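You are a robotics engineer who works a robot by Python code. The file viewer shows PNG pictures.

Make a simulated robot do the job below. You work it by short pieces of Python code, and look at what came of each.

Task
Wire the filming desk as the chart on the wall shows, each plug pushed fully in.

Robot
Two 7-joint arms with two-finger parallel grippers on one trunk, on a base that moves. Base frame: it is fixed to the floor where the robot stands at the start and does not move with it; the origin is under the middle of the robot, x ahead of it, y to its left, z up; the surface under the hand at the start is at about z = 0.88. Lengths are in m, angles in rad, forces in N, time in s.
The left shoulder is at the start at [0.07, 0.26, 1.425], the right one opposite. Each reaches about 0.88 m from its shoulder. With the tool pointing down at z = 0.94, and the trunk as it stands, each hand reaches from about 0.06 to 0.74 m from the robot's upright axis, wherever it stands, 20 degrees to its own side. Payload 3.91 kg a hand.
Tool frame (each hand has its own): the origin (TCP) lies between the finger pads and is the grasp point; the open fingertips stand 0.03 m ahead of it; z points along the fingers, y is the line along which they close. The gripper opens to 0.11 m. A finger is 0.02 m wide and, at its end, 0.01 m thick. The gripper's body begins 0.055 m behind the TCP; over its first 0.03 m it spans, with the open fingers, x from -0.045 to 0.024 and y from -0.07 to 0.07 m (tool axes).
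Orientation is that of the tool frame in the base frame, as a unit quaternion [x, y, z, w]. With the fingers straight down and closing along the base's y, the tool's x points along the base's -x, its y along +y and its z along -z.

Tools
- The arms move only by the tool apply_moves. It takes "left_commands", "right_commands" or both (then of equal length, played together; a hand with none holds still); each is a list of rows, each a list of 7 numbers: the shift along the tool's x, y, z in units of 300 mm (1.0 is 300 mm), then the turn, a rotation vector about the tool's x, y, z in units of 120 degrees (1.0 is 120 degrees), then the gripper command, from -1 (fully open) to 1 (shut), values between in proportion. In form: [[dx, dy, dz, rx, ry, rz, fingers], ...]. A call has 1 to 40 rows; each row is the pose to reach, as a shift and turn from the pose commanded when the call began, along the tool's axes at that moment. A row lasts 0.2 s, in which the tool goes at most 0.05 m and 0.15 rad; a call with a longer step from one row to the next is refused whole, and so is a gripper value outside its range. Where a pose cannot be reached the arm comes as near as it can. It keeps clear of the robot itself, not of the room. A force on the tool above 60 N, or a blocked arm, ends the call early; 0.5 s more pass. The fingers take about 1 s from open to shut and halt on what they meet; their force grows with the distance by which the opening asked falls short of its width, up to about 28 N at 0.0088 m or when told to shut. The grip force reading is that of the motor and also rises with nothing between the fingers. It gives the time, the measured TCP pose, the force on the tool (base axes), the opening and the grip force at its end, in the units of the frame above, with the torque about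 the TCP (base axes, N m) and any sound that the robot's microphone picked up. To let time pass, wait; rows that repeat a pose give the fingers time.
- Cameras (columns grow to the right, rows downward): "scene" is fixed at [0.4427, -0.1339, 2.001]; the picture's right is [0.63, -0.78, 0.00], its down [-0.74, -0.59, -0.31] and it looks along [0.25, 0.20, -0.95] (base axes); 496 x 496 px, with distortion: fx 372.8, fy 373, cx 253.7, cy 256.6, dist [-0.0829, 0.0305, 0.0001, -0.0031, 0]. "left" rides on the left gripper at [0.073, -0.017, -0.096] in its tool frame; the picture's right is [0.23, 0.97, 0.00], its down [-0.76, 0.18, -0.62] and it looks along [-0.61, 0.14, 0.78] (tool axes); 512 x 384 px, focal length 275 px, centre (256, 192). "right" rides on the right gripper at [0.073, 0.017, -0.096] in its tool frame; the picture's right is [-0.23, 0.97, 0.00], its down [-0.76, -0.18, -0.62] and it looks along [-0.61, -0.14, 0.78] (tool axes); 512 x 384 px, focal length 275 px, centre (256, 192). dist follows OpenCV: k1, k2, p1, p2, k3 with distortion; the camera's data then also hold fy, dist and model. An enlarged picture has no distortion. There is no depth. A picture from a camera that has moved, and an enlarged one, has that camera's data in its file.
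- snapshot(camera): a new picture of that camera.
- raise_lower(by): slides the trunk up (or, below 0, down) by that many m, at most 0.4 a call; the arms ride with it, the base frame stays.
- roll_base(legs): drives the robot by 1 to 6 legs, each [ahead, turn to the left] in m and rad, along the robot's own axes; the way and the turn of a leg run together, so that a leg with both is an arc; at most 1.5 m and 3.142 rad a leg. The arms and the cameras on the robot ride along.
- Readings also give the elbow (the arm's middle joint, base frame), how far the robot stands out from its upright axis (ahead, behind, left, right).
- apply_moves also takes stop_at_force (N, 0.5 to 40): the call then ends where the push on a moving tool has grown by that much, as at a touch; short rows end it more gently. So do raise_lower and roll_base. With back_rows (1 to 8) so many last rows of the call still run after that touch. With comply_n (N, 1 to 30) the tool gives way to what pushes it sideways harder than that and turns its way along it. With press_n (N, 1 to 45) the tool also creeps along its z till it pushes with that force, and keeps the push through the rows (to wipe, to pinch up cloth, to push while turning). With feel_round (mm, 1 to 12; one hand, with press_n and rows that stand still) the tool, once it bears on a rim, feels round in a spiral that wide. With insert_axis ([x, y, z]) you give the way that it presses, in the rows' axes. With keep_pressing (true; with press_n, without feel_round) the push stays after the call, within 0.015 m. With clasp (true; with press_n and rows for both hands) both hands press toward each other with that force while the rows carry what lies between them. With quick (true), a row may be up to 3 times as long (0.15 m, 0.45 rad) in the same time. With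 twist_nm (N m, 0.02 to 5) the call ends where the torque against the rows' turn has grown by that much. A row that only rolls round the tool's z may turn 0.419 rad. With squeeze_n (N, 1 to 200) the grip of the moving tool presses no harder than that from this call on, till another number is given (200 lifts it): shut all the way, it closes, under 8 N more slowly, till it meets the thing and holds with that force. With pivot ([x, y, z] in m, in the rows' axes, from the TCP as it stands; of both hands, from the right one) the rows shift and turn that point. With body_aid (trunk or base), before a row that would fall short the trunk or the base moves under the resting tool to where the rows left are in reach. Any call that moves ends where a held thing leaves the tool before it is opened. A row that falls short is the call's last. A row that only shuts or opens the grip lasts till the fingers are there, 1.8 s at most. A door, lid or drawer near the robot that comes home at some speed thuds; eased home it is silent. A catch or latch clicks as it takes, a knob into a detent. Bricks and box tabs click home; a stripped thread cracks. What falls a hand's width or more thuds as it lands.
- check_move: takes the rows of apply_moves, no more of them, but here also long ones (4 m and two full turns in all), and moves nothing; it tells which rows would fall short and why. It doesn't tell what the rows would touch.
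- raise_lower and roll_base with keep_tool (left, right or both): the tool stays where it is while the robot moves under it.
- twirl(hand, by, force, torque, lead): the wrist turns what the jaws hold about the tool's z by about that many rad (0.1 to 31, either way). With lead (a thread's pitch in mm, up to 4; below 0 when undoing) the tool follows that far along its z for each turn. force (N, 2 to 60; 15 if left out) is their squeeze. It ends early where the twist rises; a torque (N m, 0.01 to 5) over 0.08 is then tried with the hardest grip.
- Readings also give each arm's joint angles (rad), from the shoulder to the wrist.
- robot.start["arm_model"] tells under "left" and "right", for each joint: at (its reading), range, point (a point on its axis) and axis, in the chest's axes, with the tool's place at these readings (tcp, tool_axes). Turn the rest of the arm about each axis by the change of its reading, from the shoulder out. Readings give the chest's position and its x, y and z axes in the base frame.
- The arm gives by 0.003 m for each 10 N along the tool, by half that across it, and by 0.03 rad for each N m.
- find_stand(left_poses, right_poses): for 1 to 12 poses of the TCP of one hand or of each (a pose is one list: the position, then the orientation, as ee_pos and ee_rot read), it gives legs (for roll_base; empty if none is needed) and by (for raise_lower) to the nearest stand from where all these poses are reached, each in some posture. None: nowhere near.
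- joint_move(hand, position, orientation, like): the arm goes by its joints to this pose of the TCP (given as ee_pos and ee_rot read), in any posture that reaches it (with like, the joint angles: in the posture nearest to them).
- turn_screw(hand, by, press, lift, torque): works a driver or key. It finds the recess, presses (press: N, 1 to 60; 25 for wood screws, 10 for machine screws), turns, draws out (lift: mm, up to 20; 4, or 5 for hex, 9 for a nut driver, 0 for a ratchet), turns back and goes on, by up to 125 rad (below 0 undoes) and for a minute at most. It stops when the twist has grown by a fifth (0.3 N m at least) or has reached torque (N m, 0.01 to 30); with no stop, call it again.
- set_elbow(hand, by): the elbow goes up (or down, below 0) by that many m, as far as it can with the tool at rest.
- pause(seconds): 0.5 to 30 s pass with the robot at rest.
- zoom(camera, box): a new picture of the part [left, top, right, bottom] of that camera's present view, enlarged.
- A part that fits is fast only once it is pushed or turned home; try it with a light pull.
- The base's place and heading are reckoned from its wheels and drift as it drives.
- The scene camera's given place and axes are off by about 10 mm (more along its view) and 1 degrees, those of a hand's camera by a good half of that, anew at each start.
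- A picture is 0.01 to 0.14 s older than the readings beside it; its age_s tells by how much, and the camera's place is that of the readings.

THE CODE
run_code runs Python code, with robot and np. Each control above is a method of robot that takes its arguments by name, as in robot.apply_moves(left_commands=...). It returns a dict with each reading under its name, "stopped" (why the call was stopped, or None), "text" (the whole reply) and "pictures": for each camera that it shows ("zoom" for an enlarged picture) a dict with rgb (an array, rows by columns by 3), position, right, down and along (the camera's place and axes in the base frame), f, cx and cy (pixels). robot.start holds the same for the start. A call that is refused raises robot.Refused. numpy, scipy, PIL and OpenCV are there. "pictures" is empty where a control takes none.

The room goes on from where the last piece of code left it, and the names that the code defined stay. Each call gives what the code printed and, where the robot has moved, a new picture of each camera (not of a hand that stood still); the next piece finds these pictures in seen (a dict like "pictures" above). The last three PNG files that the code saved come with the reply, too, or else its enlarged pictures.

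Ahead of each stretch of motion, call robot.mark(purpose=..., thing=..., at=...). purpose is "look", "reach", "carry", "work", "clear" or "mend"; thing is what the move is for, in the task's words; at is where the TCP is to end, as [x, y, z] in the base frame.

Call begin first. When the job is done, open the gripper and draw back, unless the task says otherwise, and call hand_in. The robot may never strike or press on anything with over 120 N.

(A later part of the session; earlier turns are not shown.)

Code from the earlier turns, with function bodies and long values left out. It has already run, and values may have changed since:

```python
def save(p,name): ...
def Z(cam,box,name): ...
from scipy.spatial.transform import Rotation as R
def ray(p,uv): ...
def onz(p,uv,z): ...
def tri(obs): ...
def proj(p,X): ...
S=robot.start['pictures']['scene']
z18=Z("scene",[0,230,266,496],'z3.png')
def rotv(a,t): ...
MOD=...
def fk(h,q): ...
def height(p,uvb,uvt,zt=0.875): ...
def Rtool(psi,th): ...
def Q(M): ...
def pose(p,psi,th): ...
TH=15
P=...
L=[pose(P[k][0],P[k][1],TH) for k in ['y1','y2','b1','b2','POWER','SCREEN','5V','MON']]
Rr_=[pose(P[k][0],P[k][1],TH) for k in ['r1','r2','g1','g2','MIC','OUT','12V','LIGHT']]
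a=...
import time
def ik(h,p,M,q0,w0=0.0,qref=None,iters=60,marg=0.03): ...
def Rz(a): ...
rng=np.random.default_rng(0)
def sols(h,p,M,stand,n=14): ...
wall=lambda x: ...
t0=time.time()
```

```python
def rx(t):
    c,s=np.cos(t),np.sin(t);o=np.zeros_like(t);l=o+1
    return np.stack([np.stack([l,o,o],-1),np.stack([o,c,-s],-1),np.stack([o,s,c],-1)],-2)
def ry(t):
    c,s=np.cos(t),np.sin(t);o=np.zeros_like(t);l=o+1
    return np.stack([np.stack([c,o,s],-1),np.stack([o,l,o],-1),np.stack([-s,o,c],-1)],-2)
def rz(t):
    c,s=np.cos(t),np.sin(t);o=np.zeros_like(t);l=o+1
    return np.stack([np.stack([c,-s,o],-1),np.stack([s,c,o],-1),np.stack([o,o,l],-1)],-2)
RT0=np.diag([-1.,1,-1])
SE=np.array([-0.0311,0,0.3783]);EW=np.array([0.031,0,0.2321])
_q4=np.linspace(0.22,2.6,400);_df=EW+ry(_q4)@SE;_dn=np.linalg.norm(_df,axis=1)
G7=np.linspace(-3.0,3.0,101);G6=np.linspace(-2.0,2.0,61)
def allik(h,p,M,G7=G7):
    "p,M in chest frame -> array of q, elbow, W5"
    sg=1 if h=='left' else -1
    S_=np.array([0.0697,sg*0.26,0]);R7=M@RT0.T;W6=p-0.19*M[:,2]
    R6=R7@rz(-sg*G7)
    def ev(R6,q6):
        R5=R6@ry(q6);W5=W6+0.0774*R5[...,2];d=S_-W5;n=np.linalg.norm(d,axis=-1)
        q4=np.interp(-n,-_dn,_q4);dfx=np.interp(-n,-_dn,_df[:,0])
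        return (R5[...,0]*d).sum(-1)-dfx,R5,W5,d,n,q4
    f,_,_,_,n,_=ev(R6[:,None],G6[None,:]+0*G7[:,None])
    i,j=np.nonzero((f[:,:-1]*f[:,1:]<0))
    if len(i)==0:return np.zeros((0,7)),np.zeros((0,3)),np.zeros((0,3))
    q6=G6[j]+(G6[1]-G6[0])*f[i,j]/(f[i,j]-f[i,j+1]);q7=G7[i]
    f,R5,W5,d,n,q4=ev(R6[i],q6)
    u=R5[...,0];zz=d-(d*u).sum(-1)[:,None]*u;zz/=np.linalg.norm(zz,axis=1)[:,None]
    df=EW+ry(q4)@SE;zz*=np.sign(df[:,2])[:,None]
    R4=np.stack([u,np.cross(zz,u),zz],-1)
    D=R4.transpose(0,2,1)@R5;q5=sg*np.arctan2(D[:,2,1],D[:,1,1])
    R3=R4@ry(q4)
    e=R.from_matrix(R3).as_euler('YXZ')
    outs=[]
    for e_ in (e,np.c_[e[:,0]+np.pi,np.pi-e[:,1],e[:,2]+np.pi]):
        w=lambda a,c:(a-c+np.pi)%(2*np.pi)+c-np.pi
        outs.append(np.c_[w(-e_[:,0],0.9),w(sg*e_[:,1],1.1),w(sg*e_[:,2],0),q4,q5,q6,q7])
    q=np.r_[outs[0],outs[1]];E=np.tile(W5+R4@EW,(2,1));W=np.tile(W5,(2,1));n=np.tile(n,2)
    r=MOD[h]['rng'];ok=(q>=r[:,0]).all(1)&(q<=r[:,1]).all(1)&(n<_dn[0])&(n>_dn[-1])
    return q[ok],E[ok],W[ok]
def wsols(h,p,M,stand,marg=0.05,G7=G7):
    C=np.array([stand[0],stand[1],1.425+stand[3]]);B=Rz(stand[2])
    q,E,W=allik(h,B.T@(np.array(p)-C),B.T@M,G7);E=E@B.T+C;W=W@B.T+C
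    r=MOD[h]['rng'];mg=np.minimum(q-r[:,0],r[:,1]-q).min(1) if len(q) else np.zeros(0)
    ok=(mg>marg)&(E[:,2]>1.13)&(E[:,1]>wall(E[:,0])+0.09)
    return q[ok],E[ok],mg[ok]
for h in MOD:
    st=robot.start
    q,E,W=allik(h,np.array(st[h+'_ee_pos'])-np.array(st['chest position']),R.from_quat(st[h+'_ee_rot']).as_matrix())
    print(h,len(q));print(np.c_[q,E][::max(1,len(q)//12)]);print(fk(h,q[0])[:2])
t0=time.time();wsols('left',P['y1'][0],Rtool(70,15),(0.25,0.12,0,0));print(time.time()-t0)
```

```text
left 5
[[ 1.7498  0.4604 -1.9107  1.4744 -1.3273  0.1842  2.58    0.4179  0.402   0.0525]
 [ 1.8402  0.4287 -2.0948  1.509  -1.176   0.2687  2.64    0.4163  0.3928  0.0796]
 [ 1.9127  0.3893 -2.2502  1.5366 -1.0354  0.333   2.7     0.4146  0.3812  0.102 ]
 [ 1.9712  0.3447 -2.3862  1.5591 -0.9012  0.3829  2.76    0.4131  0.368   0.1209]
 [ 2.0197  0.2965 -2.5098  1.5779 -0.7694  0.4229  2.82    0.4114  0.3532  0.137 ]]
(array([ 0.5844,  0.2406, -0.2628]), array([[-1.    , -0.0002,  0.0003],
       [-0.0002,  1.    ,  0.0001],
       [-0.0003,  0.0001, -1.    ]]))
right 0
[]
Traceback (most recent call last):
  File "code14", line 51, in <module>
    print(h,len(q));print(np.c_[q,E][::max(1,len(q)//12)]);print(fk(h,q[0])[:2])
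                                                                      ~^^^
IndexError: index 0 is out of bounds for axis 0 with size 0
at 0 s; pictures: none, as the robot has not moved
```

```python
G7=np.linspace(-3.0,3.0,61);G6=np.linspace(-2.0,2.0,61)
def allik(h,p,M,G7=G7):
    sg=1 if h=='left' else -1
    S_=np.array([0.0697,sg*0.26,0]);R7=M@RT0.T;W6=p-0.19*M[:,2]
    def ev(R6,q6):
        R5=R6@ry(q6);W5=W6+0.0774*R5[...,2];d=S_-W5;n=np.linalg.norm(d,axis=-1)
        q4=np.interp(-n,-_dn,_q4);dfx=np.interp(-n,-_dn,_df[:,0])
        return (R5[...,0]*d).sum(-1)-dfx,R5,W5,d,n,q4
    f=ev((R7@rz(-sg*G7))[:,None],G6[None,:])[0]
    i,j=np.nonzero((f[:,:-1]*f[:,1:]<0))
    q6=G6[j]+(G6[1]-G6[0])*f[i,j]/(f[i,j]-f[i,j+1]);q7=G7[i]
    i,j=np.nonzero((f[:-1]*f[1:]<0))
    q7=np.r_[q7,G7[i]+(G7[1]-G7[0])*f[i,j]/(f[i,j]-f[i+1,j])];q6=np.r_[q6,G6[j]]
    if len(q6)==0:return np.zeros((0,7)),np.zeros((0,3)),np.zeros((0,3))
    f,R5,W5,d,n,q4=ev(R7@rz(-sg*q7),q6)
    u=R5[...,0];zz=d-(d*u).sum(-1)[:,None]*u;zz/=np.linalg.norm(zz,axis=1)[:,None]
    df=EW+ry(q4)@SE;zz*=np.sign(df[:,2])[:,None]
    R4=np.stack([u,np.cross(zz,u),zz],-1)
    D=R4.transpose(0,2,1)@R5;q5=sg*np.arctan2(D[:,2,1],D[:,1,1])
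    R3=R4@ry(q4)
    e=R.from_matrix(R3).as_euler('YXZ')
    outs=[]
    for e_ in (e,np.c_[e[:,0]+np.pi,np.pi-e[:,1],e[:,2]+np.pi]):
        w=lambda a,c:(a-c+np.pi)%(2*np.pi)+c-np.pi
        outs.append(np.c_[w(-e_[:,0],0.9),w(sg*e_[:,1],1.1),w(sg*e_[:,2],0),q4,q5,q6,q7])
    q=np.r_[outs[0],outs[1]];E=np.tile(W5+R4@EW,(2,1));W=np.tile(W5,(2,1));n=np.tile(n,2)
    r=MOD[h]['rng'];ok=(q>=r[:,0]).all(1)&(q<=r[:,1]).all(1)&(n<_dn[0])&(n>_dn[-1])
    return q[ok],E[ok],W[ok]
def wsols(h,p,M,stand,marg=0.05,G7=G7):
    C=np.array([stand[0],stand[1],1.425+stand[3]]);B=Rz(stand[2])
    q,E,W=allik(h,B.T@(np.array(p)-C),B.T@M,G7);E=E@B.T+C;W=W@B.T+C
    r=MOD[h]['rng'];mg=np.minimum(q-r[:,0],r[:,1]-q).min(1) if len(q) else np.zeros(0)
    ok=(mg>marg)&(E[:,2]>1.13)&(E[:,1]>wall(E[:,0])+0.09)
    return q[ok],E[ok],mg[ok]
h='right';q,E,W=allik(h,np.array(st[h+'_ee_pos'])-np.array(st['chest position']),R.from_quat(st[h+'_ee_rot']).as_matrix());print(np.c_[q,E])
# workspace map relative to chest, left hand
for dz in (0,-0.1,-0.2):
  for psi in (0,):
    print('trunk',dz,'psi',psi,'cols y from -0.3..0.7; value q7 of best posture')
    for x in np.arange(0.25,0.8,0.05):
        row=''
        for y in np.arange(-0.3,0.71,0.1):
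            q,E,W=allik('left',np.array([x,y,0.955-1.425-dz]),Rtool(psi,15))
            r=MOD['left']['rng'];mg=np.minimum(q-r[:,0],r[:,1]-q).min(1) if len(q) else np.zeros(0)
            ok=(mg>0.03)&(E[:,2]+1.425+dz>1.13)
            row+=(' %5.1f'%q[ok][np.argmax(mg[ok]),6]) if ok.any() else '     .'
        print('%.2f'%x,row)
```

```text
[]
trunk 0 psi 0 cols y from -0.3..0.7; value q7 of best posture
0.25      .     .     .     .   1.2   1.0   2.7     .   1.7   1.6   1.6
0.30      .     .     .  -2.4   0.8     .     .   2.1   1.7   1.4   1.5
0.35      .     .  -2.8  -2.6  -2.7  -3.0   2.7   2.1   1.8   1.7   1.5
0.40      .     .  -2.9  -2.8  -2.8     .   2.6   2.2   1.9   1.7   1.5
0.45      .     .   2.1  -2.9  -3.0   2.8   2.5   2.2   1.9   1.7   1.5
0.50      .     .   2.5   2.8   2.8   2.7   2.5   2.2   1.9   1.7   1.5
0.55      .     .   1.8   2.7   2.7   2.6   2.4   2.1   1.9   1.6  -0.9
0.60      .     .   1.4   2.0   2.5   2.5   2.3   2.1   1.9  -0.2     .
0.65      .     .     .   1.5   2.3   2.4   2.2   0.5   0.1     .     .
0.70      .     .     .     .   1.2   1.2   0.9   0.2     .     .     .
0.75      .     .     .     .     .     .     .     .     .     .     .
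trunk -0.1 psi 0 cols y from -0.3..0.7; value q7 of best posture
0.25      .     .     .     .     .     .     .     .   1.9   1.6   1.5
0.30      .     .     .     .     .     .     .   2.3   2.1   1.7   1.6
0.35      .     .     .  -2.4     .  -2.6   2.7   2.5   2.1   1.8   1.6
0.40      .     .  -2.7  -2.6  -2.6     .     .   2.5   2.1   1.8   1.5
0.45      .     .  -2.9  -2.8  -2.9     .   2.8   2.5   2.1   1.8   1.5
0.50      .     .     .  -2.9     .   3.0   2.7   2.4   2.1   1.8   1.5
0.55      .     .   2.8   2.9   2.9   2.8   2.6   2.3   2.0   1.7  -1.7
0.60      .     .   2.0   2.8   2.8   2.7   2.5   2.2   2.0   1.7  -0.8
0.65      .     .     .   2.5   2.6   2.5   2.4   2.2   1.9  -1.3     .
0.70      .     .     .   1.3   2.4   2.4   2.3   2.0   0.2     .     .
0.75      .     .     .     .   0.8   0.9   0.6  -0.1     .     .     .
trunk -0.2 psi 0 cols y from -0.3..0.7; value q7 of best posture
0.25      .     .     .     .     .     .     .     .     .   1.8   2.1
0.30      .     .     .     .     .     .     .     .   2.1   2.1   1.6
0.35      .     .     .     .     .     .     .     .     .   1.9   1.7
0.40      .     .  -2.6  -2.5     .  -2.8   2.9   2.6   2.5   2.0   1.7
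0.45      .     .  -2.8  -2.7  -2.8     .     .   2.6   2.3   2.0   1.8
0.50      .     .  -2.9  -2.8  -2.9     .   2.9   2.5   2.2   2.1   1.5
0.55      .     .     .  -2.9     .   2.9   2.7   2.5   2.1   1.8   1.5
0.60      .     .   2.7   2.9   2.9   2.8   2.6   2.4   2.0   1.8  -1.6
0.65      .     .     .   2.7   2.7   2.6   2.5   2.2   2.0   1.6     .
0.70      .     .     .   1.7   2.6   2.5   2.3   2.1   1.8  -0.9     .
0.75      .     .     .   0.6   1.2   2.3   2.1  -1.2  -0.7     .     .
at 0 s; pictures: none, as the robot has not moved
```

```python
G5=np.linspace(-1.46,1.46,74)
wrap=lambda a,c=0:(a-c+np.pi)%(2*np.pi)+c-np.pi
def allik(h,p,M,G5=G5):
    sg=1 if h=='left' else -1
    S_=np.array([0.0697,sg*0.26,0]);R7=M@RT0.T;W6=p-0.19*M[:,2];d=S_-W6;d7=R7.T@d
    q5=G5;X5=rx(sg*q5);a=EW+X5[:,:,2]*0.0774
    c=(d@d-(a*a).sum(1)-SE@SE)/2
    A=a[:,0]*SE[0]+a[:,2]*SE[2];B=a[:,0]*SE[2]-a[:,2]*SE[0];n=np.hypot(A,B);ok=np.abs(c)<n
    q5,X5,a,c,A,B,n=[v[ok] for v in (q5,X5,a,c,A,B,n)]
    q4=np.arctan2(B,A)+np.arccos(c/n)
    d4=a+ry(q4)@SE;d5=np.einsum('nji,nj->ni',X5,d4)
    rr=np.hypot(d7[0],d7[1]);ok=(np.abs(d5[:,1])<rr)&(q4<2.5133)
    q5,X5,q4,d5=[np.concatenate([v[ok],v[ok]]) for v in (q5,X5,q4,d5)]
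    k=len(q5)//2
    if k==0:return np.zeros((0,7)),np.zeros((0,3)),np.zeros((0,3))
    ph=np.arcsin(d5[:,1]/rr);ph[k:]=np.pi-ph[k:]
    t7=wrap(ph-np.arctan2(d7[1],d7[0]));q7=sg*t7
    d6=rz(t7)@d7
    q6=wrap(-(np.arctan2(d5[:,0],d5[:,2])-np.arctan2(d6[:,0],d6[:,2])))
    R5=R7@rz(-t7)@ry(q6);R4=R5@X5.transpose(0,2,1);R3=R4@ry(q4);W5=W6+0.0774*R5[:,:,2]
    e1=np.arcsin(np.clip(-R3[:,1,2],-1,1));e0=np.arctan2(R3[:,0,2],R3[:,2,2]);e2=np.arctan2(R3[:,1,0],R3[:,1,1])
    outs=[np.c_[wrap(-a0,0.9),wrap(sg*a1,1.1),wrap(sg*a2),q4,q5,q6,q7] for a0,a1,a2 in ((e0,e1,e2),(e0+np.pi,np.pi-e1,e2+np.pi))]
    q=np.r_[outs[0],outs[1]];E=np.tile(W5+R4@EW,(2,1));W=np.tile(W5,(2,1))
    r=MOD[h]['rng'];ok=(q>=r[:,0]).all(1)&(q<=r[:,1]).all(1)
    return q[ok],E[ok],W[ok]
def wsols(h,p,M,stand,marg=0.05):
    C=np.array([stand[0],stand[1],1.425+stand[3]]);B=Rz(stand[2])
    q,E,W=allik(h,B.T@(np.array(p)-C),B.T@M);E=E@B.T+C;W=W@B.T+C
    r=MOD[h]['rng'];mg=np.minimum(q-r[:,0],r[:,1]-q).min(1) if len(q) else np.zeros(0)
    ok=(mg>marg)&(E[:,2]>1.13)&(E[:,1]>wall(E[:,0])+0.09)
    return q[ok],E[ok],mg[ok]
h='right';q,E,W=allik(h,np.array(st[h+'_ee_pos'])-np.array(st['chest position']),R.from_quat(st[h+'_ee_rot']).as_matrix());print(np.c_[q,E][::4]);print(fk(h,q[0])[:2])
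for dz,psi,z in ((0,0,0.955),(-0.1,0,0.955),(0,90,0.905),(-0.1,90,0.905),(0,-100,0.905),(-0.1,-100,0.905),(0,110,0.905)):
    print('trunk',dz,'psi',psi,'cols y from -0.3..0.7; value q7 of best posture')
    for x in np.arange(0.15,0.8,0.05):
        row=''
        for y in np.arange(-0.3,0.71,0.1):
            q,E,W=allik('left',np.array([x,y,z-1.425-dz]),Rtool(psi,15))
            r=MOD['left']['rng'];mg=np.minimum(q-r[:,0],r[:,1]-q).min(1) if len(q) else np.zeros(0)
            ok=(mg>0.03)&(E[:,2]+1.425+dz>1.13)
            row+=(' %5.1f'%q[ok][np.argmax(mg[ok]),6]) if ok.any() else '     .'
        print('%.2f'%x,row)
```

```text
[[ 1.5781  0.3054 -1.7154  2.3038 -1.46   -0.0899 -2.7195  0.4398 -0.3444 -0.0018]
 [ 1.688   0.2819 -1.8656  2.3041 -1.3    -0.0889 -2.719   0.4399 -0.3367  0.0345]
 [ 1.7922  0.2432 -2.011   2.3043 -1.14   -0.0881 -2.7185  0.4374 -0.3238  0.0692]
 [ 1.8885  0.1905 -2.1502  2.3046 -0.98   -0.0875 -2.7178  0.4326 -0.3061  0.1014]
 [ 1.9757  0.1256 -2.2823  2.3048 -0.82   -0.0869 -2.7171  0.4254 -0.284   0.1303]
 [ 2.0531  0.0502 -2.4075  2.3049 -0.66   -0.0864 -2.7164  0.4161 -0.2582  0.1553]
 [ 2.1204 -0.034  -2.5264  2.305  -0.5    -0.086  -2.7156  0.4049 -0.2292  0.1755]]
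(array([ 0.3652, -0.1254, -0.2971]), array([[-1.    , -0.    ,  0.0001],
       [-0.    ,  1.    ,  0.0001],
       [-0.0001,  0.0001, -1.    ]]))
trunk 0 psi 0 cols y from -0.3..0.7; value q7 of best posture
0.15      .     .     .     .   1.9   2.2   0.8   1.3   1.4   1.6   1.6
0.20      .     .     .     .   1.6   1.5   1.7   1.6   1.6   1.6   1.6
0.25      .     .     .   1.0   1.2   1.0   2.7   1.9   1.5   1.6   1.6
0.30      .     .     .  -2.4  -2.4   0.5   2.8   2.0   1.7   1.6   1.5
0.35      .     .  -2.8  -2.6  -2.7  -2.9   2.7   2.1   1.8   1.6   1.5
0.40      .     .  -2.9  -2.8  -2.8   3.0   2.6   2.2   1.9   1.7   1.5
0.45      .     .   2.1  -2.8  -2.9   2.8   2.5   2.2   1.9   1.7   1.5
0.50      .     .   2.3   2.8   2.8   2.7   2.5   2.2   1.9   1.7   1.5
0.55      .     .   1.8   2.7   2.7   2.6   2.4   2.1   1.9   1.7  -0.9
0.60      .     .   1.3   2.0   2.6   2.5   2.3   2.1   1.8  -0.2     .
0.65      .     .     .   1.4   2.4   2.4   2.2   0.5   0.2     .     .
0.70      .     .     .     .   1.1   1.2   0.9   0.2     .     .     .
0.75      .     .     .     .     .     .     .     .     .     .     .
trunk -0.1 psi 0 cols y from -0.3..0.7; value q7 of best posture
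0.15      .     .     .     .     .     .     .     .   1.5   1.7   1.8
0.20      .     .     .     .     .     .     .     .   1.7   1.8   1.5
0.25      .     .     .     .     .     .     .     .   1.9   1.6   1.5
0.30      .     .     .  -2.1  -2.1     .     .   2.3   2.0   1.7   1.5
0.35      .     .     .  -2.4  -2.4  -2.6   2.7   2.5   2.0   1.8   1.6
0.40      .     .  -2.7  -2.6  -2.7  -2.9   3.0   2.5   2.1   1.8   1.5
0.45      .     .  -2.9  -2.8  -2.8     .   2.8   2.4   2.1   1.8   1.5
0.50      .     .     .  -2.8  -2.9   2.9   2.7   2.4   2.1   1.8   1.5
0.55      .     .   2.8   2.9   2.9   2.8   2.6   2.3   2.0   1.7   1.4
0.60      .     .   2.0   2.8   2.7   2.7   2.5   2.2   2.0   1.7  -0.8
0.65      .     .     .   2.5   2.6   2.5   2.4   2.1   1.9   0.0     .
0.70      .     .     .   1.3   2.4   2.4   2.2   2.0   0.2     .     .
0.75      .     .     .     .   0.9   1.0   0.6  -0.1     .     .     .
trunk 0 psi 90 cols y from -0.3..0.7; value q7 of best posture
0.15      .     .     .     .  -0.6   2.6   2.4  -1.8  -1.9  -2.0  -2.0
0.20      .     .     .     .  -0.8  -0.8   2.1  -1.8  -2.5  -1.9  -1.8
0.25      .     .     .  -1.0  -0.9  -1.0  -1.3  -1.9  -2.5  -1.7  -1.7
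0.30      .     .     .  -1.2  -1.1  -1.2  -1.5  -2.0  -2.5  -1.6  -1.6
0.35      .     .     .  -1.4  -1.3  -1.4  -1.7  -2.1  -2.5  -1.5  -1.5
0.40      .     .     .  -1.6  -1.5  -1.6  -1.8  -2.1  -2.5  -1.4   1.7
0.45      .     .     .  -1.8  -1.6  -1.7  -1.9  -2.2  -2.5  -1.3   1.7
0.50      .     .     .   2.8  -1.8  -1.9  -2.1  -2.3  -2.6   2.0   1.0
0.55      .     .     .   2.6   2.7  -2.1  -2.2  -2.4   2.2   0.6     .
0.60      .     .     .     .   2.7   2.5   2.5   2.4   2.0     .     .
0.65      .     .     .     .     .   2.3   2.2   1.6     .     .     .
0.70      .     .     .     .     .     .     .     .     .     .     .
0.75      .     .     .     .     .     .     .     .     .     .     .
trunk -0.1 psi 90 cols y from -0.3..0.7; value q7 of best posture
0.15      .     .     .     .     .     .     .     .  -2.7  -2.6  -2.4
0.20      .     .     .     .  -0.5     .     .     .  -2.4  -2.4  -2.3
0.25      .     .     .     .  -0.7  -0.7  -1.0  -1.8  -2.2  -2.2  -2.1
0.30      .     .     .  -1.0  -0.9  -1.0  -1.2  -1.7  -1.9  -2.0  -2.0
0.35      .     .     .  -1.1  -1.1  -1.2  -1.4  -1.8  -1.8  -1.8  -1.8
0.40      .     .     .  -1.3  -1.3  -1.4  -1.6  -1.9  -2.3  -1.7  -1.7
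0.45      .     .     .  -1.5  -1.4  -1.6  -1.8  -2.1  -2.4  -1.6  -1.5
0.50      .     .     .  -1.7  -1.6  -1.7  -1.9  -2.2  -2.5  -1.4  -1.3
0.55      .     .     .     .  -1.8  -1.9  -2.1  -2.3  -2.6  -1.3   1.5
0.60      .     .     .   2.8  -2.1  -2.1  -2.2  -2.4  -1.2   2.0     .
0.65      .     .     .     .   2.7  -2.4  -2.5  -2.7   2.1     .     .
0.70      .     .     .     .     .   2.2   2.1   1.5     .     .     .
0.75      .     .     .     .     .     .     .     .     .     .     .
trunk 0 psi -100 cols y from -0.3..0.7; value q7 of best posture
0.15      .   1.3   1.7   1.7   1.3   0.7   0.3  -0.0  -0.1  -0.2  -0.3
0.20      .   1.2   1.5   1.6   1.2   0.8   0.4   0.1  -0.1  -0.2  -0.4
0.25      .   0.9   1.4   1.5   1.2   0.8   0.5   0.2   0.0  -0.1  -0.4
0.30      .   0.8   1.2   1.3   1.1   0.8   0.5   0.3   0.1  -0.1  -0.4
0.35      .   0.8   1.1   1.2   1.1   0.8   0.6   0.3   0.1  -0.1  -0.4
0.40      .     .   0.9   1.1   1.0   0.8   0.6   0.3   0.1  -0.1  -2.6
0.45      .     .   0.7   1.0   0.9   0.8   0.5   0.3   0.1  -0.2     .
0.50      .     .   0.5   0.8   0.8   0.7   0.5   0.3   0.0  -2.2     .
0.55      .     .  -0.5   0.5   0.7   0.6   0.4   0.2  -1.7     .     .
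0.60      .     .     .  -0.7   0.6   0.5   0.3  -1.6     .     .     .
0.65      .     .     .     .  -1.4  -1.4  -2.0     .     .     .     .
0.70      .     .     .     .     .     .     .     .     .     .     .
0.75      .     .     .     .     .     .     .     .     .     .     .
trunk -0.1 psi -100 cols y from -0.3..0.7; value q7 of best posture
0.15      .     .     .   2.4     .     .     .   0.2   0.0  -0.2  -0.3
0.20      .     .   2.0   2.1   1.9     .     .   0.4   0.1  -0.1  -0.3
0.25      .     .   1.9   1.9   1.7   1.3   0.8   0.5   0.2  -0.0  -0.4
0.30      .   1.4   1.7   1.7   1.5   1.2   0.8   0.5   0.2  -0.1  -0.4
0.35      .   1.3   1.5   1.6   1.4   1.1   0.8   0.5   0.2  -0.1  -0.4
0.40      .   1.1   1.4   1.4   1.3   1.0   0.8   0.5   0.2  -0.1  -0.5
0.45      .     .   1.2   1.3   1.2   1.0   0.7   0.5   0.2  -0.1  -2.0
0.50      .     .   1.0   1.2   1.1   0.9   0.7   0.4   0.1  -0.2     .
0.55      .     .   0.9   1.0   0.9   0.8   0.6   0.4   0.1  -1.8     .
0.60      .     .     .   0.7   0.8   0.7   0.5   0.2  -1.4     .     .
0.65      .     .     .  -0.8   0.7   0.5   0.3  -1.4     .     .     .
0.70      .     .     .     .  -1.6  -1.5  -1.9     .     .     .     .
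0.75      .     .     .     .     .     .     .     .     .     .     .
trunk 0 psi 110 cols y from -0.3..0.7; value q7 of best posture
0.15      .     .     .     .  -0.4  -0.4   2.5  -1.5  -2.3  -2.5  -1.5
0.20      .     .     .  -0.6  -0.5  -0.6  -0.9  -1.5  -2.1  -2.5  -1.4
0.25      .     .     .  -0.8  -0.7  -0.8  -1.1  -1.6  -2.1  -2.5  -1.3
0.30      .     .     .  -0.9  -0.9  -1.0  -1.3  -1.7  -2.1  -2.4  -1.2
0.35      .     .     .  -1.1  -1.0  -1.2  -1.4  -1.7  -2.1  -2.4  -1.1
0.40      .     .     .  -1.3  -1.2  -1.3  -1.5  -1.8  -2.1  -2.5   2.1
0.45      .     .     .  -1.5  -1.4  -1.5  -1.6  -1.9  -2.2  -0.9   1.9
0.50      .     .     .   2.9  -1.6  -1.6  -1.8  -2.0  -2.3   2.3   1.4
0.55      .     .     .   2.9   2.0  -1.8  -1.9  -2.1   0.9   1.8     .
0.60      .     .     .     .   2.7   2.6   1.4   1.2   2.0     .     .
0.65      .     .     .     .     .     .   2.1     .     .     .     .
0.70      .     .     .     .     .     .     .     .     .     .     .
0.75      .     .     .     .     .     .     .     .     .     .     .
at 0 s; pictures: none, as the robot has not moved
```

```python
print('column foot',[onz(z18,uv,0.3) for uv in [(260,372),(328,440)]],[onz(z18,uv,0.4) for uv in [(260,372),(328,440)]])
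print('chest',[[onz(z18,uv,z) for uv in [(55,320),(218,490)]] for z in (1.5,1.6)])
def standok(s):
    x,y,a=s[:3]
    if y-0.285<wall(x)+0.03:return False
    sh=np.array([x,y])+Rz(a)[:2,:2]@np.array([0.07,-0.26])
    if sh[1]-0.09<wall(sh[0])+0.02:return False
    if np.hypot(x-0.365,y+0.28)<0.285+0.05:return False
    return True
def q7set(h,k,s,th,marg=0.12):
    out=[]
    for dz in (0,-0.1,-0.2):
        q,E,mg=wsols(h,P[k][0],Rtool(P[k][1],th),(s[0],s[1],s[2],dz),marg)
        ok=(q[:,5]>-1.2)&(q[:,4]<0) if len(q) else []
        out+=list(q[ok][:,6]) if len(q) else []
    return np.array(out)
pairs={'y':(['y1','y2'],['POWER','5V']),'b':(['b1','b2'],['SCREEN','MON']),'r':(['r1','r2'],['12V','LIGHT']),'g':(['g1','g2'],['MIC','OUT'])}
t0=time.time();RES={}
for x in (0.0,0.1,0.18,0.25):
  for y in (0.0,0.05,0.1,0.2,0.3,0.4,0.5):
    for a in (-60,-45,-30,-15,0,15):
        s=(x,y,np.radians(a))
        if not standok(s) and (x,y,a)!=(0,0,0):continue
        res=[]
        for h in('left','right'):
            sg=1 if h=='left' else -1
            q7={k:q7set(h,k,s,18) for k in P}
            for c,(pl,so) in pairs.items():
                for k in so:
                    g=''
                    for p_ in pl:
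                        if len(q7[p_]) and len(q7[k]):
                            exp=sg*np.radians(P[k][1]-P[p_][1])
                            if np.abs(q7[k][:,None]-q7[p_][None]-exp).min()<1.5:g+=p_[1]
                    if g:res.append(h[0].upper()+':'+k+'/'+g)
        RES[(x,y,a)]=res
print(time.time()-t0)
for s,r in sorted(RES.items(),key=lambda kv:-len(set(e[2:].split('/')[0] for e in kv[1])))[:45]:print(s,r)
```

```text
column foot [array([-0.0433,  0.108 ,  0.3   ]), array([-0.0473, -0.1098,  0.3   ])] [array([-0.0147,  0.0938,  0.4   ]), array([-0.0184, -0.1112,  0.4   ])]
chest [[array([0.2335, 0.0726, 1.5   ]), array([ 0.2324, -0.0904,  1.5   ])], [array([0.2753, 0.0314, 1.6   ]), array([ 0.2744, -0.0991,  1.6   ])]]
21.106065034866333
(0.18, 0.3, 15) ['R:POWER/12', 'R:5V/12', 'R:SCREEN/12', 'R:MON/12', 'R:LIGHT/12', 'R:MIC/2', 'R:OUT/2']
(0.25, 0.3, 15) ['R:POWER/12', 'R:5V/12', 'R:SCREEN/12', 'R:MON/12', 'R:LIGHT/12', 'R:MIC/12', 'R:OUT/12']
(0.0, 0.5, 15) ['R:POWER/12', 'R:SCREEN/12', 'R:MON/12', 'R:LIGHT/2', 'R:MIC/12', 'R:OUT/12']
(0.1, 0.4, 15) ['R:POWER/12', 'R:5V/12', 'R:SCREEN/12', 'R:MON/12', 'R:MIC/12', 'R:OUT/12']
(0.1, 0.5, 0) ['R:POWER/12', 'R:SCREEN/12', 'R:MON/12', 'R:LIGHT/1', 'R:MIC/12', 'R:OUT/12']
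(0.1, 0.5, 15) ['R:POWER/12', 'R:5V/12', 'R:SCREEN/12', 'R:MON/12', 'R:MIC/12', 'R:OUT/12']
(0.18, 0.3, -60) ['L:POWER/12', 'L:5V/12', 'L:SCREEN/12', 'L:MON/12', 'L:12V/12', 'R:OUT/12']
(0.18, 0.3, -45) ['L:POWER/12', 'L:SCREEN/12', 'L:MON/12', 'L:12V/12', 'R:SCREEN/2', 'R:MIC/1', 'R:OUT/1']
(0.18, 0.4, -15) ['R:POWER/12', 'R:5V/12', 'R:SCREEN/12', 'R:MON/12', 'R:MIC/12', 'R:OUT/12']
(0.18, 0.4, 0) ['R:POWER/12', 'R:5V/12', 'R:SCREEN/12', 'R:MON/12', 'R:MIC/12', 'R:OUT/12']
(0.18, 0.4, 15) ['R:POWER/12', 'R:5V/12', 'R:SCREEN/12', 'R:MON/12', 'R:MIC/12', 'R:OUT/12']
(0.18, 0.5, 0) ['R:POWER/12', 'R:5V/12', 'R:SCREEN/12', 'R:MON/12', 'R:MIC/12', 'R:OUT/12']
(0.18, 0.5, 15) ['R:POWER/12', 'R:5V/12', 'R:SCREEN/12', 'R:MON/12', 'R:MIC/12', 'R:OUT/12']
(0.25, 0.4, -15) ['R:POWER/12', 'R:5V/12', 'R:SCREEN/12', 'R:MON/12', 'R:MIC/12', 'R:OUT/12']
(0.25, 0.4, 0) ['R:POWER/12', 'R:5V/12', 'R:SCREEN/12', 'R:MON/12', 'R:MIC/12', 'R:OUT/12']
(0.25, 0.4, 15) ['R:POWER/12', 'R:5V/12', 'R:SCREEN/12', 'R:MON/12', 'R:MIC/12', 'R:OUT/12']
(0.25, 0.5, -45) ['L:POWER/12', 'L:MON/1', 'R:POWER/12', 'R:SCREEN/12', 'R:LIGHT/12', 'R:MIC/12', 'R:OUT/12']
(0.25, 0.5, -15) ['R:POWER/12', 'R:5V/12', 'R:SCREEN/12', 'R:MON/12', 'R:MIC/12', 'R:OUT/12']
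(0.25, 0.5, 0) ['R:POWER/12', 'R:5V/12', 'R:SCREEN/12', 'R:MON/12', 'R:MIC/12', 'R:OUT/12']
(0.25, 0.5, 15) ['R:POWER/12', 'R:5V/12', 'R:SCREEN/12', 'R:MON/12', 'R:MIC/12', 'R:OUT/12']
(0.0, 0.2, -45) ['L:POWER/12', 'L:SCREEN/12', 'L:12V/12', 'L:MIC/12', 'L:OUT/12']
(0.0, 0.4, 0) ['R:POWER/12', 'R:SCREEN/12', 'R:LIGHT/1', 'R:MIC/12', 'R:OUT/12']
(0.0, 0.4, 15) ['R:POWER/12', 'R:SCREEN/12', 'R:MON/12', 'R:MIC/12', 'R:OUT/12']
(0.0, 0.5, 0) ['R:POWER/12', 'R:SCREEN/12', 'R:LIGHT/2', 'R:MIC/12', 'R:OUT/12']
(0.1, 0.3, -60) ['L:POWER/12', 'L:SCREEN/12', 'L:MON/12', 'L:12V/12', 'L:OUT/12']
(0.1, 0.3, -45) ['L:POWER/12', 'L:SCREEN/12', 'L:12V/12', 'L:MIC/1', 'R:OUT/12']
(0.1, 0.4, -60) ['L:POWER/12', 'L:SCREEN/12', 'L:MON/12', 'L:12V/12', 'L:MIC/12']
(0.1, 0.4, 0) ['R:POWER/12', 'R:SCREEN/12', 'R:MON/12', 'R:MIC/12', 'R:OUT/12']
(0.1, 0.5, -15) ['R:POWER/12', 'R:SCREEN/12', 'R:LIGHT/2', 'R:MIC/12', 'R:OUT/12']
(0.18, 0.05, -60) ['L:POWER/12', 'L:5V/12', 'L:SCREEN/1', 'L:12V/12', 'L:LIGHT/12']
(0.18, 0.2, -60) ['L:POWER/12', 'L:5V/12', 'L:SCREEN/12', 'L:12V/12', 'R:OUT/12']
(0.18, 0.4, -45) ['L:POWER/12', 'L:SCREEN/12', 'L:MON/12', 'R:POWER/12', 'R:SCREEN/12', 'R:MIC/12', 'R:OUT/12']
(0.18, 0.4, -30) ['L:POWER/12', 'L:MON/12', 'R:POWER/12', 'R:SCREEN/12', 'R:MIC/12', 'R:OUT/12']
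(0.18, 0.5, -15) ['R:POWER/12', 'R:SCREEN/12', 'R:MON/12', 'R:MIC/12', 'R:OUT/12']
(0.25, 0.2, -30) ['L:POWER/12', 'L:5V/12', 'L:SCREEN/12', 'L:MON/12', 'L:12V/12', 'R:POWER/12', 'R:SCREEN/12']
(0.25, 0.3, -60) ['L:POWER/12', 'L:5V/12', 'L:SCREEN/12', 'L:MON/12', 'R:OUT/12']
(0.25, 0.3, 0) ['R:POWER/12', 'R:5V/12', 'R:SCREEN/12', 'R:MON/12', 'R:LIGHT/12']
(0.25, 0.4, -60) ['L:POWER/12', 'L:5V/12', 'L:SCREEN/12', 'L:MON/12', 'R:OUT/12']
(0.25, 0.4, -45) ['L:POWER/12', 'L:SCREEN/12', 'L:MON/12', 'R:POWER/12', 'R:SCREEN/12', 'R:MIC/12', 'R:OUT/12']
(0.25, 0.4, -30) ['R:POWER/12', 'R:5V/12', 'R:SCREEN/12', 'R:MIC/12', 'R:OUT/12']
(0.25, 0.5, -30) ['R:POWER/12', 'R:SCREEN/12', 'R:MON/12', 'R:MIC/12', 'R:OUT/12']
(0.0, 0.0, -60) ['L:SCREEN/12', 'L:12V/12', 'L:LIGHT/12', 'L:MIC/12']
(0.0, 0.0, -45) ['L:SCREEN/12', 'L:12V/12', 'L:LIGHT/12', 'L:MIC/12']
(0.0, 0.05, -60) ['L:5V/12', 'L:SCREEN/12', 'L:12V/12', 'L:LIGHT/12']
(0.0, 0.05, -45) ['L:SCREEN/12', 'L:12V/12', 'L:LIGHT/12', 'L:MIC/12']
at 0 s; pictures: none, as the robot has not moved
```

```python
def Rtool(psi,th,roll=0):
    psi=np.radians(psi);th=np.radians(th)
    f=np.array([np.cos(psi),np.sin(psi),0]);up=np.array([0,0,1.])
    z=np.sin(th)*f-np.cos(th)*up;x=-np.cos(th)*f-np.sin(th)*up
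    return np.c_[x,np.cross(z,x),z]@Rz(np.radians(roll))
def q7all(h,p,psi,th,s,marg=0.12):
    out={0:[],180:[]}
    C0=np.array([s[0],s[1],1.425]);B=Rz(s[2]);r=MOD[h]['rng']
    for roll in (0,180):
        M=B.T@Rtool(psi,th,roll)
        for dz in (0,-0.1,-0.2):
            C=C0+[0,0,dz]
            q,E,W=allik(h,B.T@(np.array(p)-C),M,G5[:37:2])
            if not len(q):continue
            E=E@B.T+C;mg=np.minimum(q-r[:,0],r[:,1]-q).min(1)
            ok=(mg>marg)&(E[:,2]>1.17)&(E[:,1]>wall(E[:,0])+0.12)&(q[:,5]>-1.2)
            out[roll]+=list(q[ok][:,6])
    return {k:np.array(v) for k,v in out.items()}
holds={'L:holdMic':('left',np.array([0.70,-0.14,0.95]),-95,38),'L:holdLight':('left',np.array([0.728,0.31,0.95]),-70,42),'R:holdLight':('right',np.array([0.74,0.275,0.95]),115,42)}
t0=time.time();RES={}
for x in (0.12,0.18,0.24):
  for y in (0.05,0.1,0.15,0.2,0.25,0.3,0.35,0.4):
    for a in (-45,-30,-20,-10,0,15):
        s=(x,y,np.radians(a))
        if not standok(s):continue
        res=[]
        for h in('left','right'):
            sg=1 if h=='left' else -1
            q7={k:q7all(h,P[k][0],P[k][1],20,s) for k in P}
            for c,(pl,so) in pairs.items():
                for k in so:
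                    g=''
                    for roll in (0,180):
                      for p_ in pl:
                        if len(q7[p_][roll]) and len(q7[k][roll]):
                            exp=sg*np.radians(P[k][1]-P[p_][1])
                            if np.abs(q7[k][roll][:,None]-q7[p_][roll][None]-exp).min()<1.5:g+=('n' if roll==0 else 'r')+p_[1]
                    if g:res.append(h[0].upper()+':'+k+'/'+g)
        for n,(h,p,psi,th) in holds.items():
            p=p-0.03*Rtool(psi,th)[:,2];o=q7all(h,p,psi,th,s)
            if len(o[0])+len(o[180]):res.append(n)
        RES[(x,y,a)]=res
print(time.time()-t0)
for s,r in sorted(RES.items(),key=lambda kv:-len(set(e[2:].split('/')[0] for e in kv[1])))[:40]:print(s,' '.join(r))
```

```text
34.07442259788513
(0.12, 0.05, -45) L:POWER/n1n2r1r2 L:5V/r1r2 L:SCREEN/n1n2r1r2 L:MON/r1r2 L:12V/n1n2r1r2 L:LIGHT/r1r2 L:MIC/r1r2 L:OUT/r1r2 L:holdMic L:holdLight
(0.12, 0.05, -30) L:POWER/n1n2r1r2 L:5V/r1r2 L:SCREEN/n1n2r1r2 L:MON/r1r2 L:12V/n1n2r1r2 L:LIGHT/r1r2 L:MIC/r1r2 L:OUT/r1r2 L:holdMic L:holdLight
(0.12, 0.1, -45) L:POWER/n1n2r1r2 L:5V/r1r2 L:SCREEN/n1n2r1r2 L:MON/r1r2 L:12V/n1n2r1r2 L:LIGHT/r1r2 L:MIC/r1r2 L:OUT/r1r2 L:holdMic L:holdLight
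(0.12, 0.15, -45) L:POWER/n1n2r1r2 L:5V/r1r2 L:SCREEN/n1n2r1r2 L:MON/r1r2 L:12V/n1n2r1r2 L:LIGHT/r1r2 L:MIC/r1r2 L:OUT/r1r2 L:holdMic L:holdLight
(0.12, 0.2, -45) L:POWER/n1n2r1r2 L:5V/r1r2 L:SCREEN/n1n2r1 L:MON/r1 L:12V/n1n2r1r2 L:LIGHT/r1r2 L:MIC/r1r2 L:OUT/r1r2 R:OUT/n1r1 L:holdMic L:holdLight
(0.12, 0.25, -45) L:POWER/n1n2r1r2 L:5V/r1r2 L:SCREEN/n1n2r1r2 L:MON/r1r2 L:12V/n1n2r1r2 L:LIGHT/r1r2 L:MIC/r1r2 R:OUT/n1n2r1r2 L:holdMic L:holdLight
(0.18, 0.05, -30) L:POWER/n1n2r1r2 L:5V/r1r2 L:SCREEN/n1n2r1 L:MON/r1 L:12V/n1n2r1r2 L:LIGHT/r1r2 L:MIC/r1r2 L:OUT/r1r2 L:holdMic L:holdLight
(0.18, 0.1, -45) L:POWER/n1n2r1r2 L:5V/r1r2 L:SCREEN/n1r1 L:MON/r1 L:12V/n1n2r1r2 L:LIGHT/r1r2 L:MIC/r1r2 L:OUT/r1r2 L:holdMic L:holdLight
(0.18, 0.25, -45) L:POWER/n1n2r1r2 L:5V/r1r2 L:SCREEN/n1n2 L:MON/n1n2 L:12V/n1n2r1r2 L:LIGHT/r1r2 L:MIC/r1r2 R:MIC/r1 R:OUT/r1 L:holdMic L:holdLight
(0.18, 0.3, -45) L:POWER/n1n2r1r2 L:5V/r1r2 L:SCREEN/n1n2 L:MON/n1n2 L:12V/n1n2r1r2 L:LIGHT/r1r2 R:SCREEN/n2r2 R:MIC/n1r1r2 R:OUT/n1r1r2 L:holdMic L:holdLight
(0.24, 0.35, -45) L:POWER/n1n2r1r2 L:5V/n1n2r1r2 L:SCREEN/n1n2 L:MON/n1n2 L:12V/n1n2r1r2 L:LIGHT/r1r2 R:POWER/n1n2r1r2 R:SCREEN/n1n2r1r2 R:MIC/n2r1r2 R:OUT/n2r1r2 L:holdMic L:holdLight
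(0.12, 0.05, -20) L:POWER/n1n2r1r2 L:5V/r1r2 L:SCREEN/n1n2r1r2 L:MON/r1r2 L:12V/n1n2r1r2 L:LIGHT/r1r2 L:MIC/r1r2 L:holdMic L:holdLight
(0.12, 0.1, -30) L:POWER/n1n2r1r2 L:5V/r1r2 L:SCREEN/n1n2r1r2 L:MON/r1r2 L:12V/n1n2r1r2 L:LIGHT/r1r2 L:MIC/r1r2 L:holdMic L:holdLight
(0.12, 0.1, -20) L:POWER/n1n2r1r2 L:5V/r1r2 L:SCREEN/n1n2r1r2 L:MON/r1r2 L:12V/n1n2r1r2 L:LIGHT/r1r2 L:MIC/r1r2 L:holdMic L:holdLight
(0.12, 0.15, -30) L:POWER/n1n2r1r2 L:5V/r1r2 L:SCREEN/n1n2r1r2 L:MON/r1r2 L:12V/n1n2r1r2 L:LIGHT/r1r2 L:MIC/r1r2 L:holdMic L:holdLight
(0.12, 0.3, -45) L:POWER/n1n2r1r2 L:SCREEN/n1n2r1r2 L:MON/r1r2 L:12V/n1n2r1r2 L:LIGHT/r1r2 L:MIC/r1 R:OUT/n1n2r1r2 L:holdMic L:holdLight
(0.12, 0.3, 0) R:POWER/n1n2r1r2 R:5V/n1n2r1r2 R:SCREEN/n1n2r1r2 R:MON/n1n2r1r2 R:12V/r1r2 R:LIGHT/r1r2 R:MIC/r1r2 R:OUT/r1r2 L:holdLight R:holdLight
(0.12, 0.35, 0) R:POWER/n1n2r1r2 R:5V/n1n2r1r2 R:SCREEN/n1n2r1r2 R:MON/n1n2r1r2 R:12V/r1r2 R:LIGHT/r1r2 R:MIC/r1r2 R:OUT/r1r2 L:holdLight R:holdLight
(0.12, 0.35, 15) R:POWER/n1n2r1r2 R:5V/n1n2r1r2 R:SCREEN/n1n2r1r2 R:MON/n1n2r1r2 R:12V/r1r2 R:LIGHT/r1r2 R:MIC/n1n2r1r2 R:OUT/n1n2r1r2 L:holdLight R:holdLight
(0.12, 0.4, 0) R:POWER/n1n2r1r2 R:5V/n1n2r1r2 R:SCREEN/n1n2r1r2 R:MON/n1n2r1r2 R:12V/r1r2 R:LIGHT/r1r2 R:MIC/n1n2r1r2 R:OUT/n1n2r1r2 L:holdLight R:holdLight
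(0.12, 0.4, 15) R:POWER/n1n2r1r2 R:5V/n1n2r1r2 R:SCREEN/n1n2r1r2 R:MON/n1n2r1r2 R:12V/r1r2 R:LIGHT/r1r2 R:MIC/n1n2r1r2 R:OUT/n1n2r1r2 L:holdLight R:holdLight
(0.18, 0.05, -45) L:POWER/n1n2r1r2 L:5V/n1n2r1r2 L:SCREEN/n1r1 L:MON/r1 L:12V/n1n2r1r2 L:MIC/r1r2 L:OUT/r1r2 L:holdMic L:holdLight
(0.18, 0.05, -20) L:POWER/n1n2r1r2 L:5V/r1r2 L:SCREEN/n1n2r1r2 L:MON/r1r2 L:12V/n1n2r1r2 L:LIGHT/r1r2 L:MIC/r1r2 L:holdMic L:holdLight
(0.18, 0.1, -30) L:POWER/n1n2r1r2 L:5V/r1r2 L:SCREEN/n1n2r1 L:MON/r1 L:12V/n1n2r1r2 L:LIGHT/r1r2 L:MIC/r1r2 L:holdMic L:holdLight
(0.18, 0.15, -30) L:POWER/n1n2r1r2 L:5V/r1r2 L:SCREEN/n1n2r1 L:MON/r1 L:12V/n1n2r1r2 L:LIGHT/r1r2 L:MIC/r1 L:holdMic L:holdLight
(0.18, 0.3, 15) R:POWER/n1n2r1r2 R:5V/n1n2r1r2 R:SCREEN/n1n2r1r2 R:MON/n1n2r1r2 R:12V/r1r2 R:LIGHT/n1n2r1r2 R:MIC/r1r2 R:OUT/r1r2 L:holdLight R:holdLight
(0.18, 0.35, -45) L:POWER/n1n2r1r2 L:SCREEN/n1n2r1 L:MON/n1n2r1 L:12V/n1n2r1r2 L:LIGHT/r1r2 R:POWER/n1n2r1r2 R:SCREEN/n1n2r1r2 R:MIC/n1n2r1r2 R:OUT/n1n2r1r2 L:holdMic L:holdLight
(0.18, 0.35, -10) R:POWER/n1n2r1r2 R:5V/n1n2r1r2 R:SCREEN/n1n2r1r2 R:MON/n1n2r1r2 R:12V/r1r2 R:LIGHT/r1r2 R:MIC/r1r2 R:OUT/r1r2 L:holdLight R:holdLight
(0.18, 0.35, 0) R:POWER/n1n2r1r2 R:5V/n1n2r1r2 R:SCREEN/n1n2r1r2 R:MON/n1n2r1r2 R:12V/r1r2 R:LIGHT/r1r2 R:MIC/r1r2 R:OUT/r1r2 L:holdLight R:holdLight
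(0.18, 0.35, 15) R:POWER/n1n2r1r2 R:5V/n1n2r1r2 R:SCREEN/n1n2r1r2 R:MON/n1n2r1r2 R:12V/r1r2 R:LIGHT/r1r2 R:MIC/n1n2r1r2 R:OUT/n1n2r1r2 L:holdLight R:holdLight
(0.18, 0.4, -45) L:POWER/n1n2r1r2 L:SCREEN/n1n2r1r2 L:MON/n1n2r1r2 L:12V/n2r2 L:LIGHT/r2 R:POWER/n1n2r1r2 R:SCREEN/n1n2r1r2 R:MIC/n1n2r1r2 R:OUT/n1n2r1r2 L:holdMic L:holdLight
(0.18, 0.4, -10) R:POWER/n1n2r1r2 R:5V/n1n2r1r2 R:SCREEN/n1n2r1r2 R:MON/n1n2r1r2 R:12V/r1r2 R:LIGHT/r1r2 R:MIC/n1n2r1r2 R:OUT/n1n2r1r2 L:holdLight R:holdLight
(0.18, 0.4, 0) R:POWER/n1n2r1r2 R:5V/n1n2r1r2 R:SCREEN/n1n2r1r2 R:MON/n1n2r1r2 R:12V/r1r2 R:LIGHT/r1r2 R:MIC/n1n2r1r2 R:OUT/n1n2r1r2 L:holdLight R:holdLight
(0.18, 0.4, 15) R:POWER/n1n2r1r2 R:5V/n1n2r1r2 R:SCREEN/n1n2r1r2 R:MON/n1n2r1r2 R:12V/r1r2 R:LIGHT/r1r2 R:MIC/n1n2r1r2 R:OUT/n1n2r1r2 L:holdLight R:holdLight
(0.24, 0.3, -45) L:POWER/n1n2r1r2 L:5V/n1n2r1r2 L:SCREEN/n1n2 L:MON/n1n2 L:12V/r1r2 R:POWER/n1n2r1r2 R:SCREEN/n1n2r1r2 R:MIC/r1 R:OUT/r1 L:holdMic L:holdLight
(0.24, 0.35, -30) L:POWER/n1n2r1r2 L:MON/n1r1 R:POWER/n1n2r1r2 R:5V/n1n2r1r2 R:SCREEN/n1n2r1r2 R:LIGHT/r1r2 R:MIC/r1r2 R:OUT/r1r2 L:holdMic L:holdLight
(0.24, 0.35, -10) R:POWER/n1n2r1r2 R:5V/n1n2r1r2 R:SCREEN/n1n2r1r2 R:MON/n1n2r1r2 R:12V/r1r2 R:LIGHT/r1r2 R:MIC/r1r2 R:OUT/r1r2 L:holdLight R:holdLight
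(0.24, 0.35, 0) R:POWER/n1n2r1r2 R:5V/n1n2r1r2 R:SCREEN/n1n2r1r2 R:MON/n1n2r1r2 R:12V/r1r2 R:LIGHT/r1r2 R:MIC/n2r1r2 R:OUT/n2r1r2 L:holdLight R:holdLight
(0.24, 0.35, 15) R:POWER/n1n2r1r2 R:5V/n1n2r1r2 R:SCREEN/n1n2r1r2 R:MON/n1n2r1r2 R:12V/r1r2 R:LIGHT/r1r2 R:MIC/n1n2r1r2 R:OUT/n1n2r1r2 L:holdLight R:holdLight
(0.24, 0.4, -20) R:POWER/n1n2r1r2 R:5V/n1n2r1r2 R:SCREEN/n1n2r1r2 R:MON/n1n2r1r2 R:12V/r1r2 R:LIGHT/r1r2 R:MIC/n1n2r1r2 R:OUT/n1n2r1r2 L:holdLight R:holdLight
at 0 s; pictures: none, as the robot has not moved
```

```python
z20=Z("scene",[0,310,120,430],'z1.png')
z21=Z("scene",[0,40,240,280],'z2.png')
z22=Z("left",[300,0,512,260],'z3.png')
for uv in [(43,367),(0,343),(22,398),(0,403)]:
    print(uv,[onz(S,uv,z) for z in (0,0.3,0.6,0.9)])
```

```text
(43, 367) [array([-0.2121,  0.7622,  0.    ]), array([-0.1139,  0.6279,  0.3   ]), array([-0.0158,  0.4935,  0.6   ]), array([0.0824, 0.3592, 0.9   ])]
(0, 343) [array([-0.2807,  1.0412,  0.    ]), array([-0.1723,  0.865 ,  0.3   ]), array([-0.0638,  0.6888,  0.6   ]), array([0.0447, 0.5127, 0.9   ])]
(22, 398) [array([-0.3891,  0.7316,  0.    ]), array([-0.2644,  0.6019,  0.3   ]), array([-0.1397,  0.4721,  0.6   ]), array([-0.015 ,  0.3423,  0.9   ])]
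(0, 403) [array([-0.4807,  0.8028,  0.    ]), array([-0.3423,  0.6624,  0.3   ]), array([-0.2038,  0.5219,  0.6   ]), array([-0.0654,  0.3815,  0.9   ])]
at 0 s; pictures: z1.png, z2.png, z3.png
```

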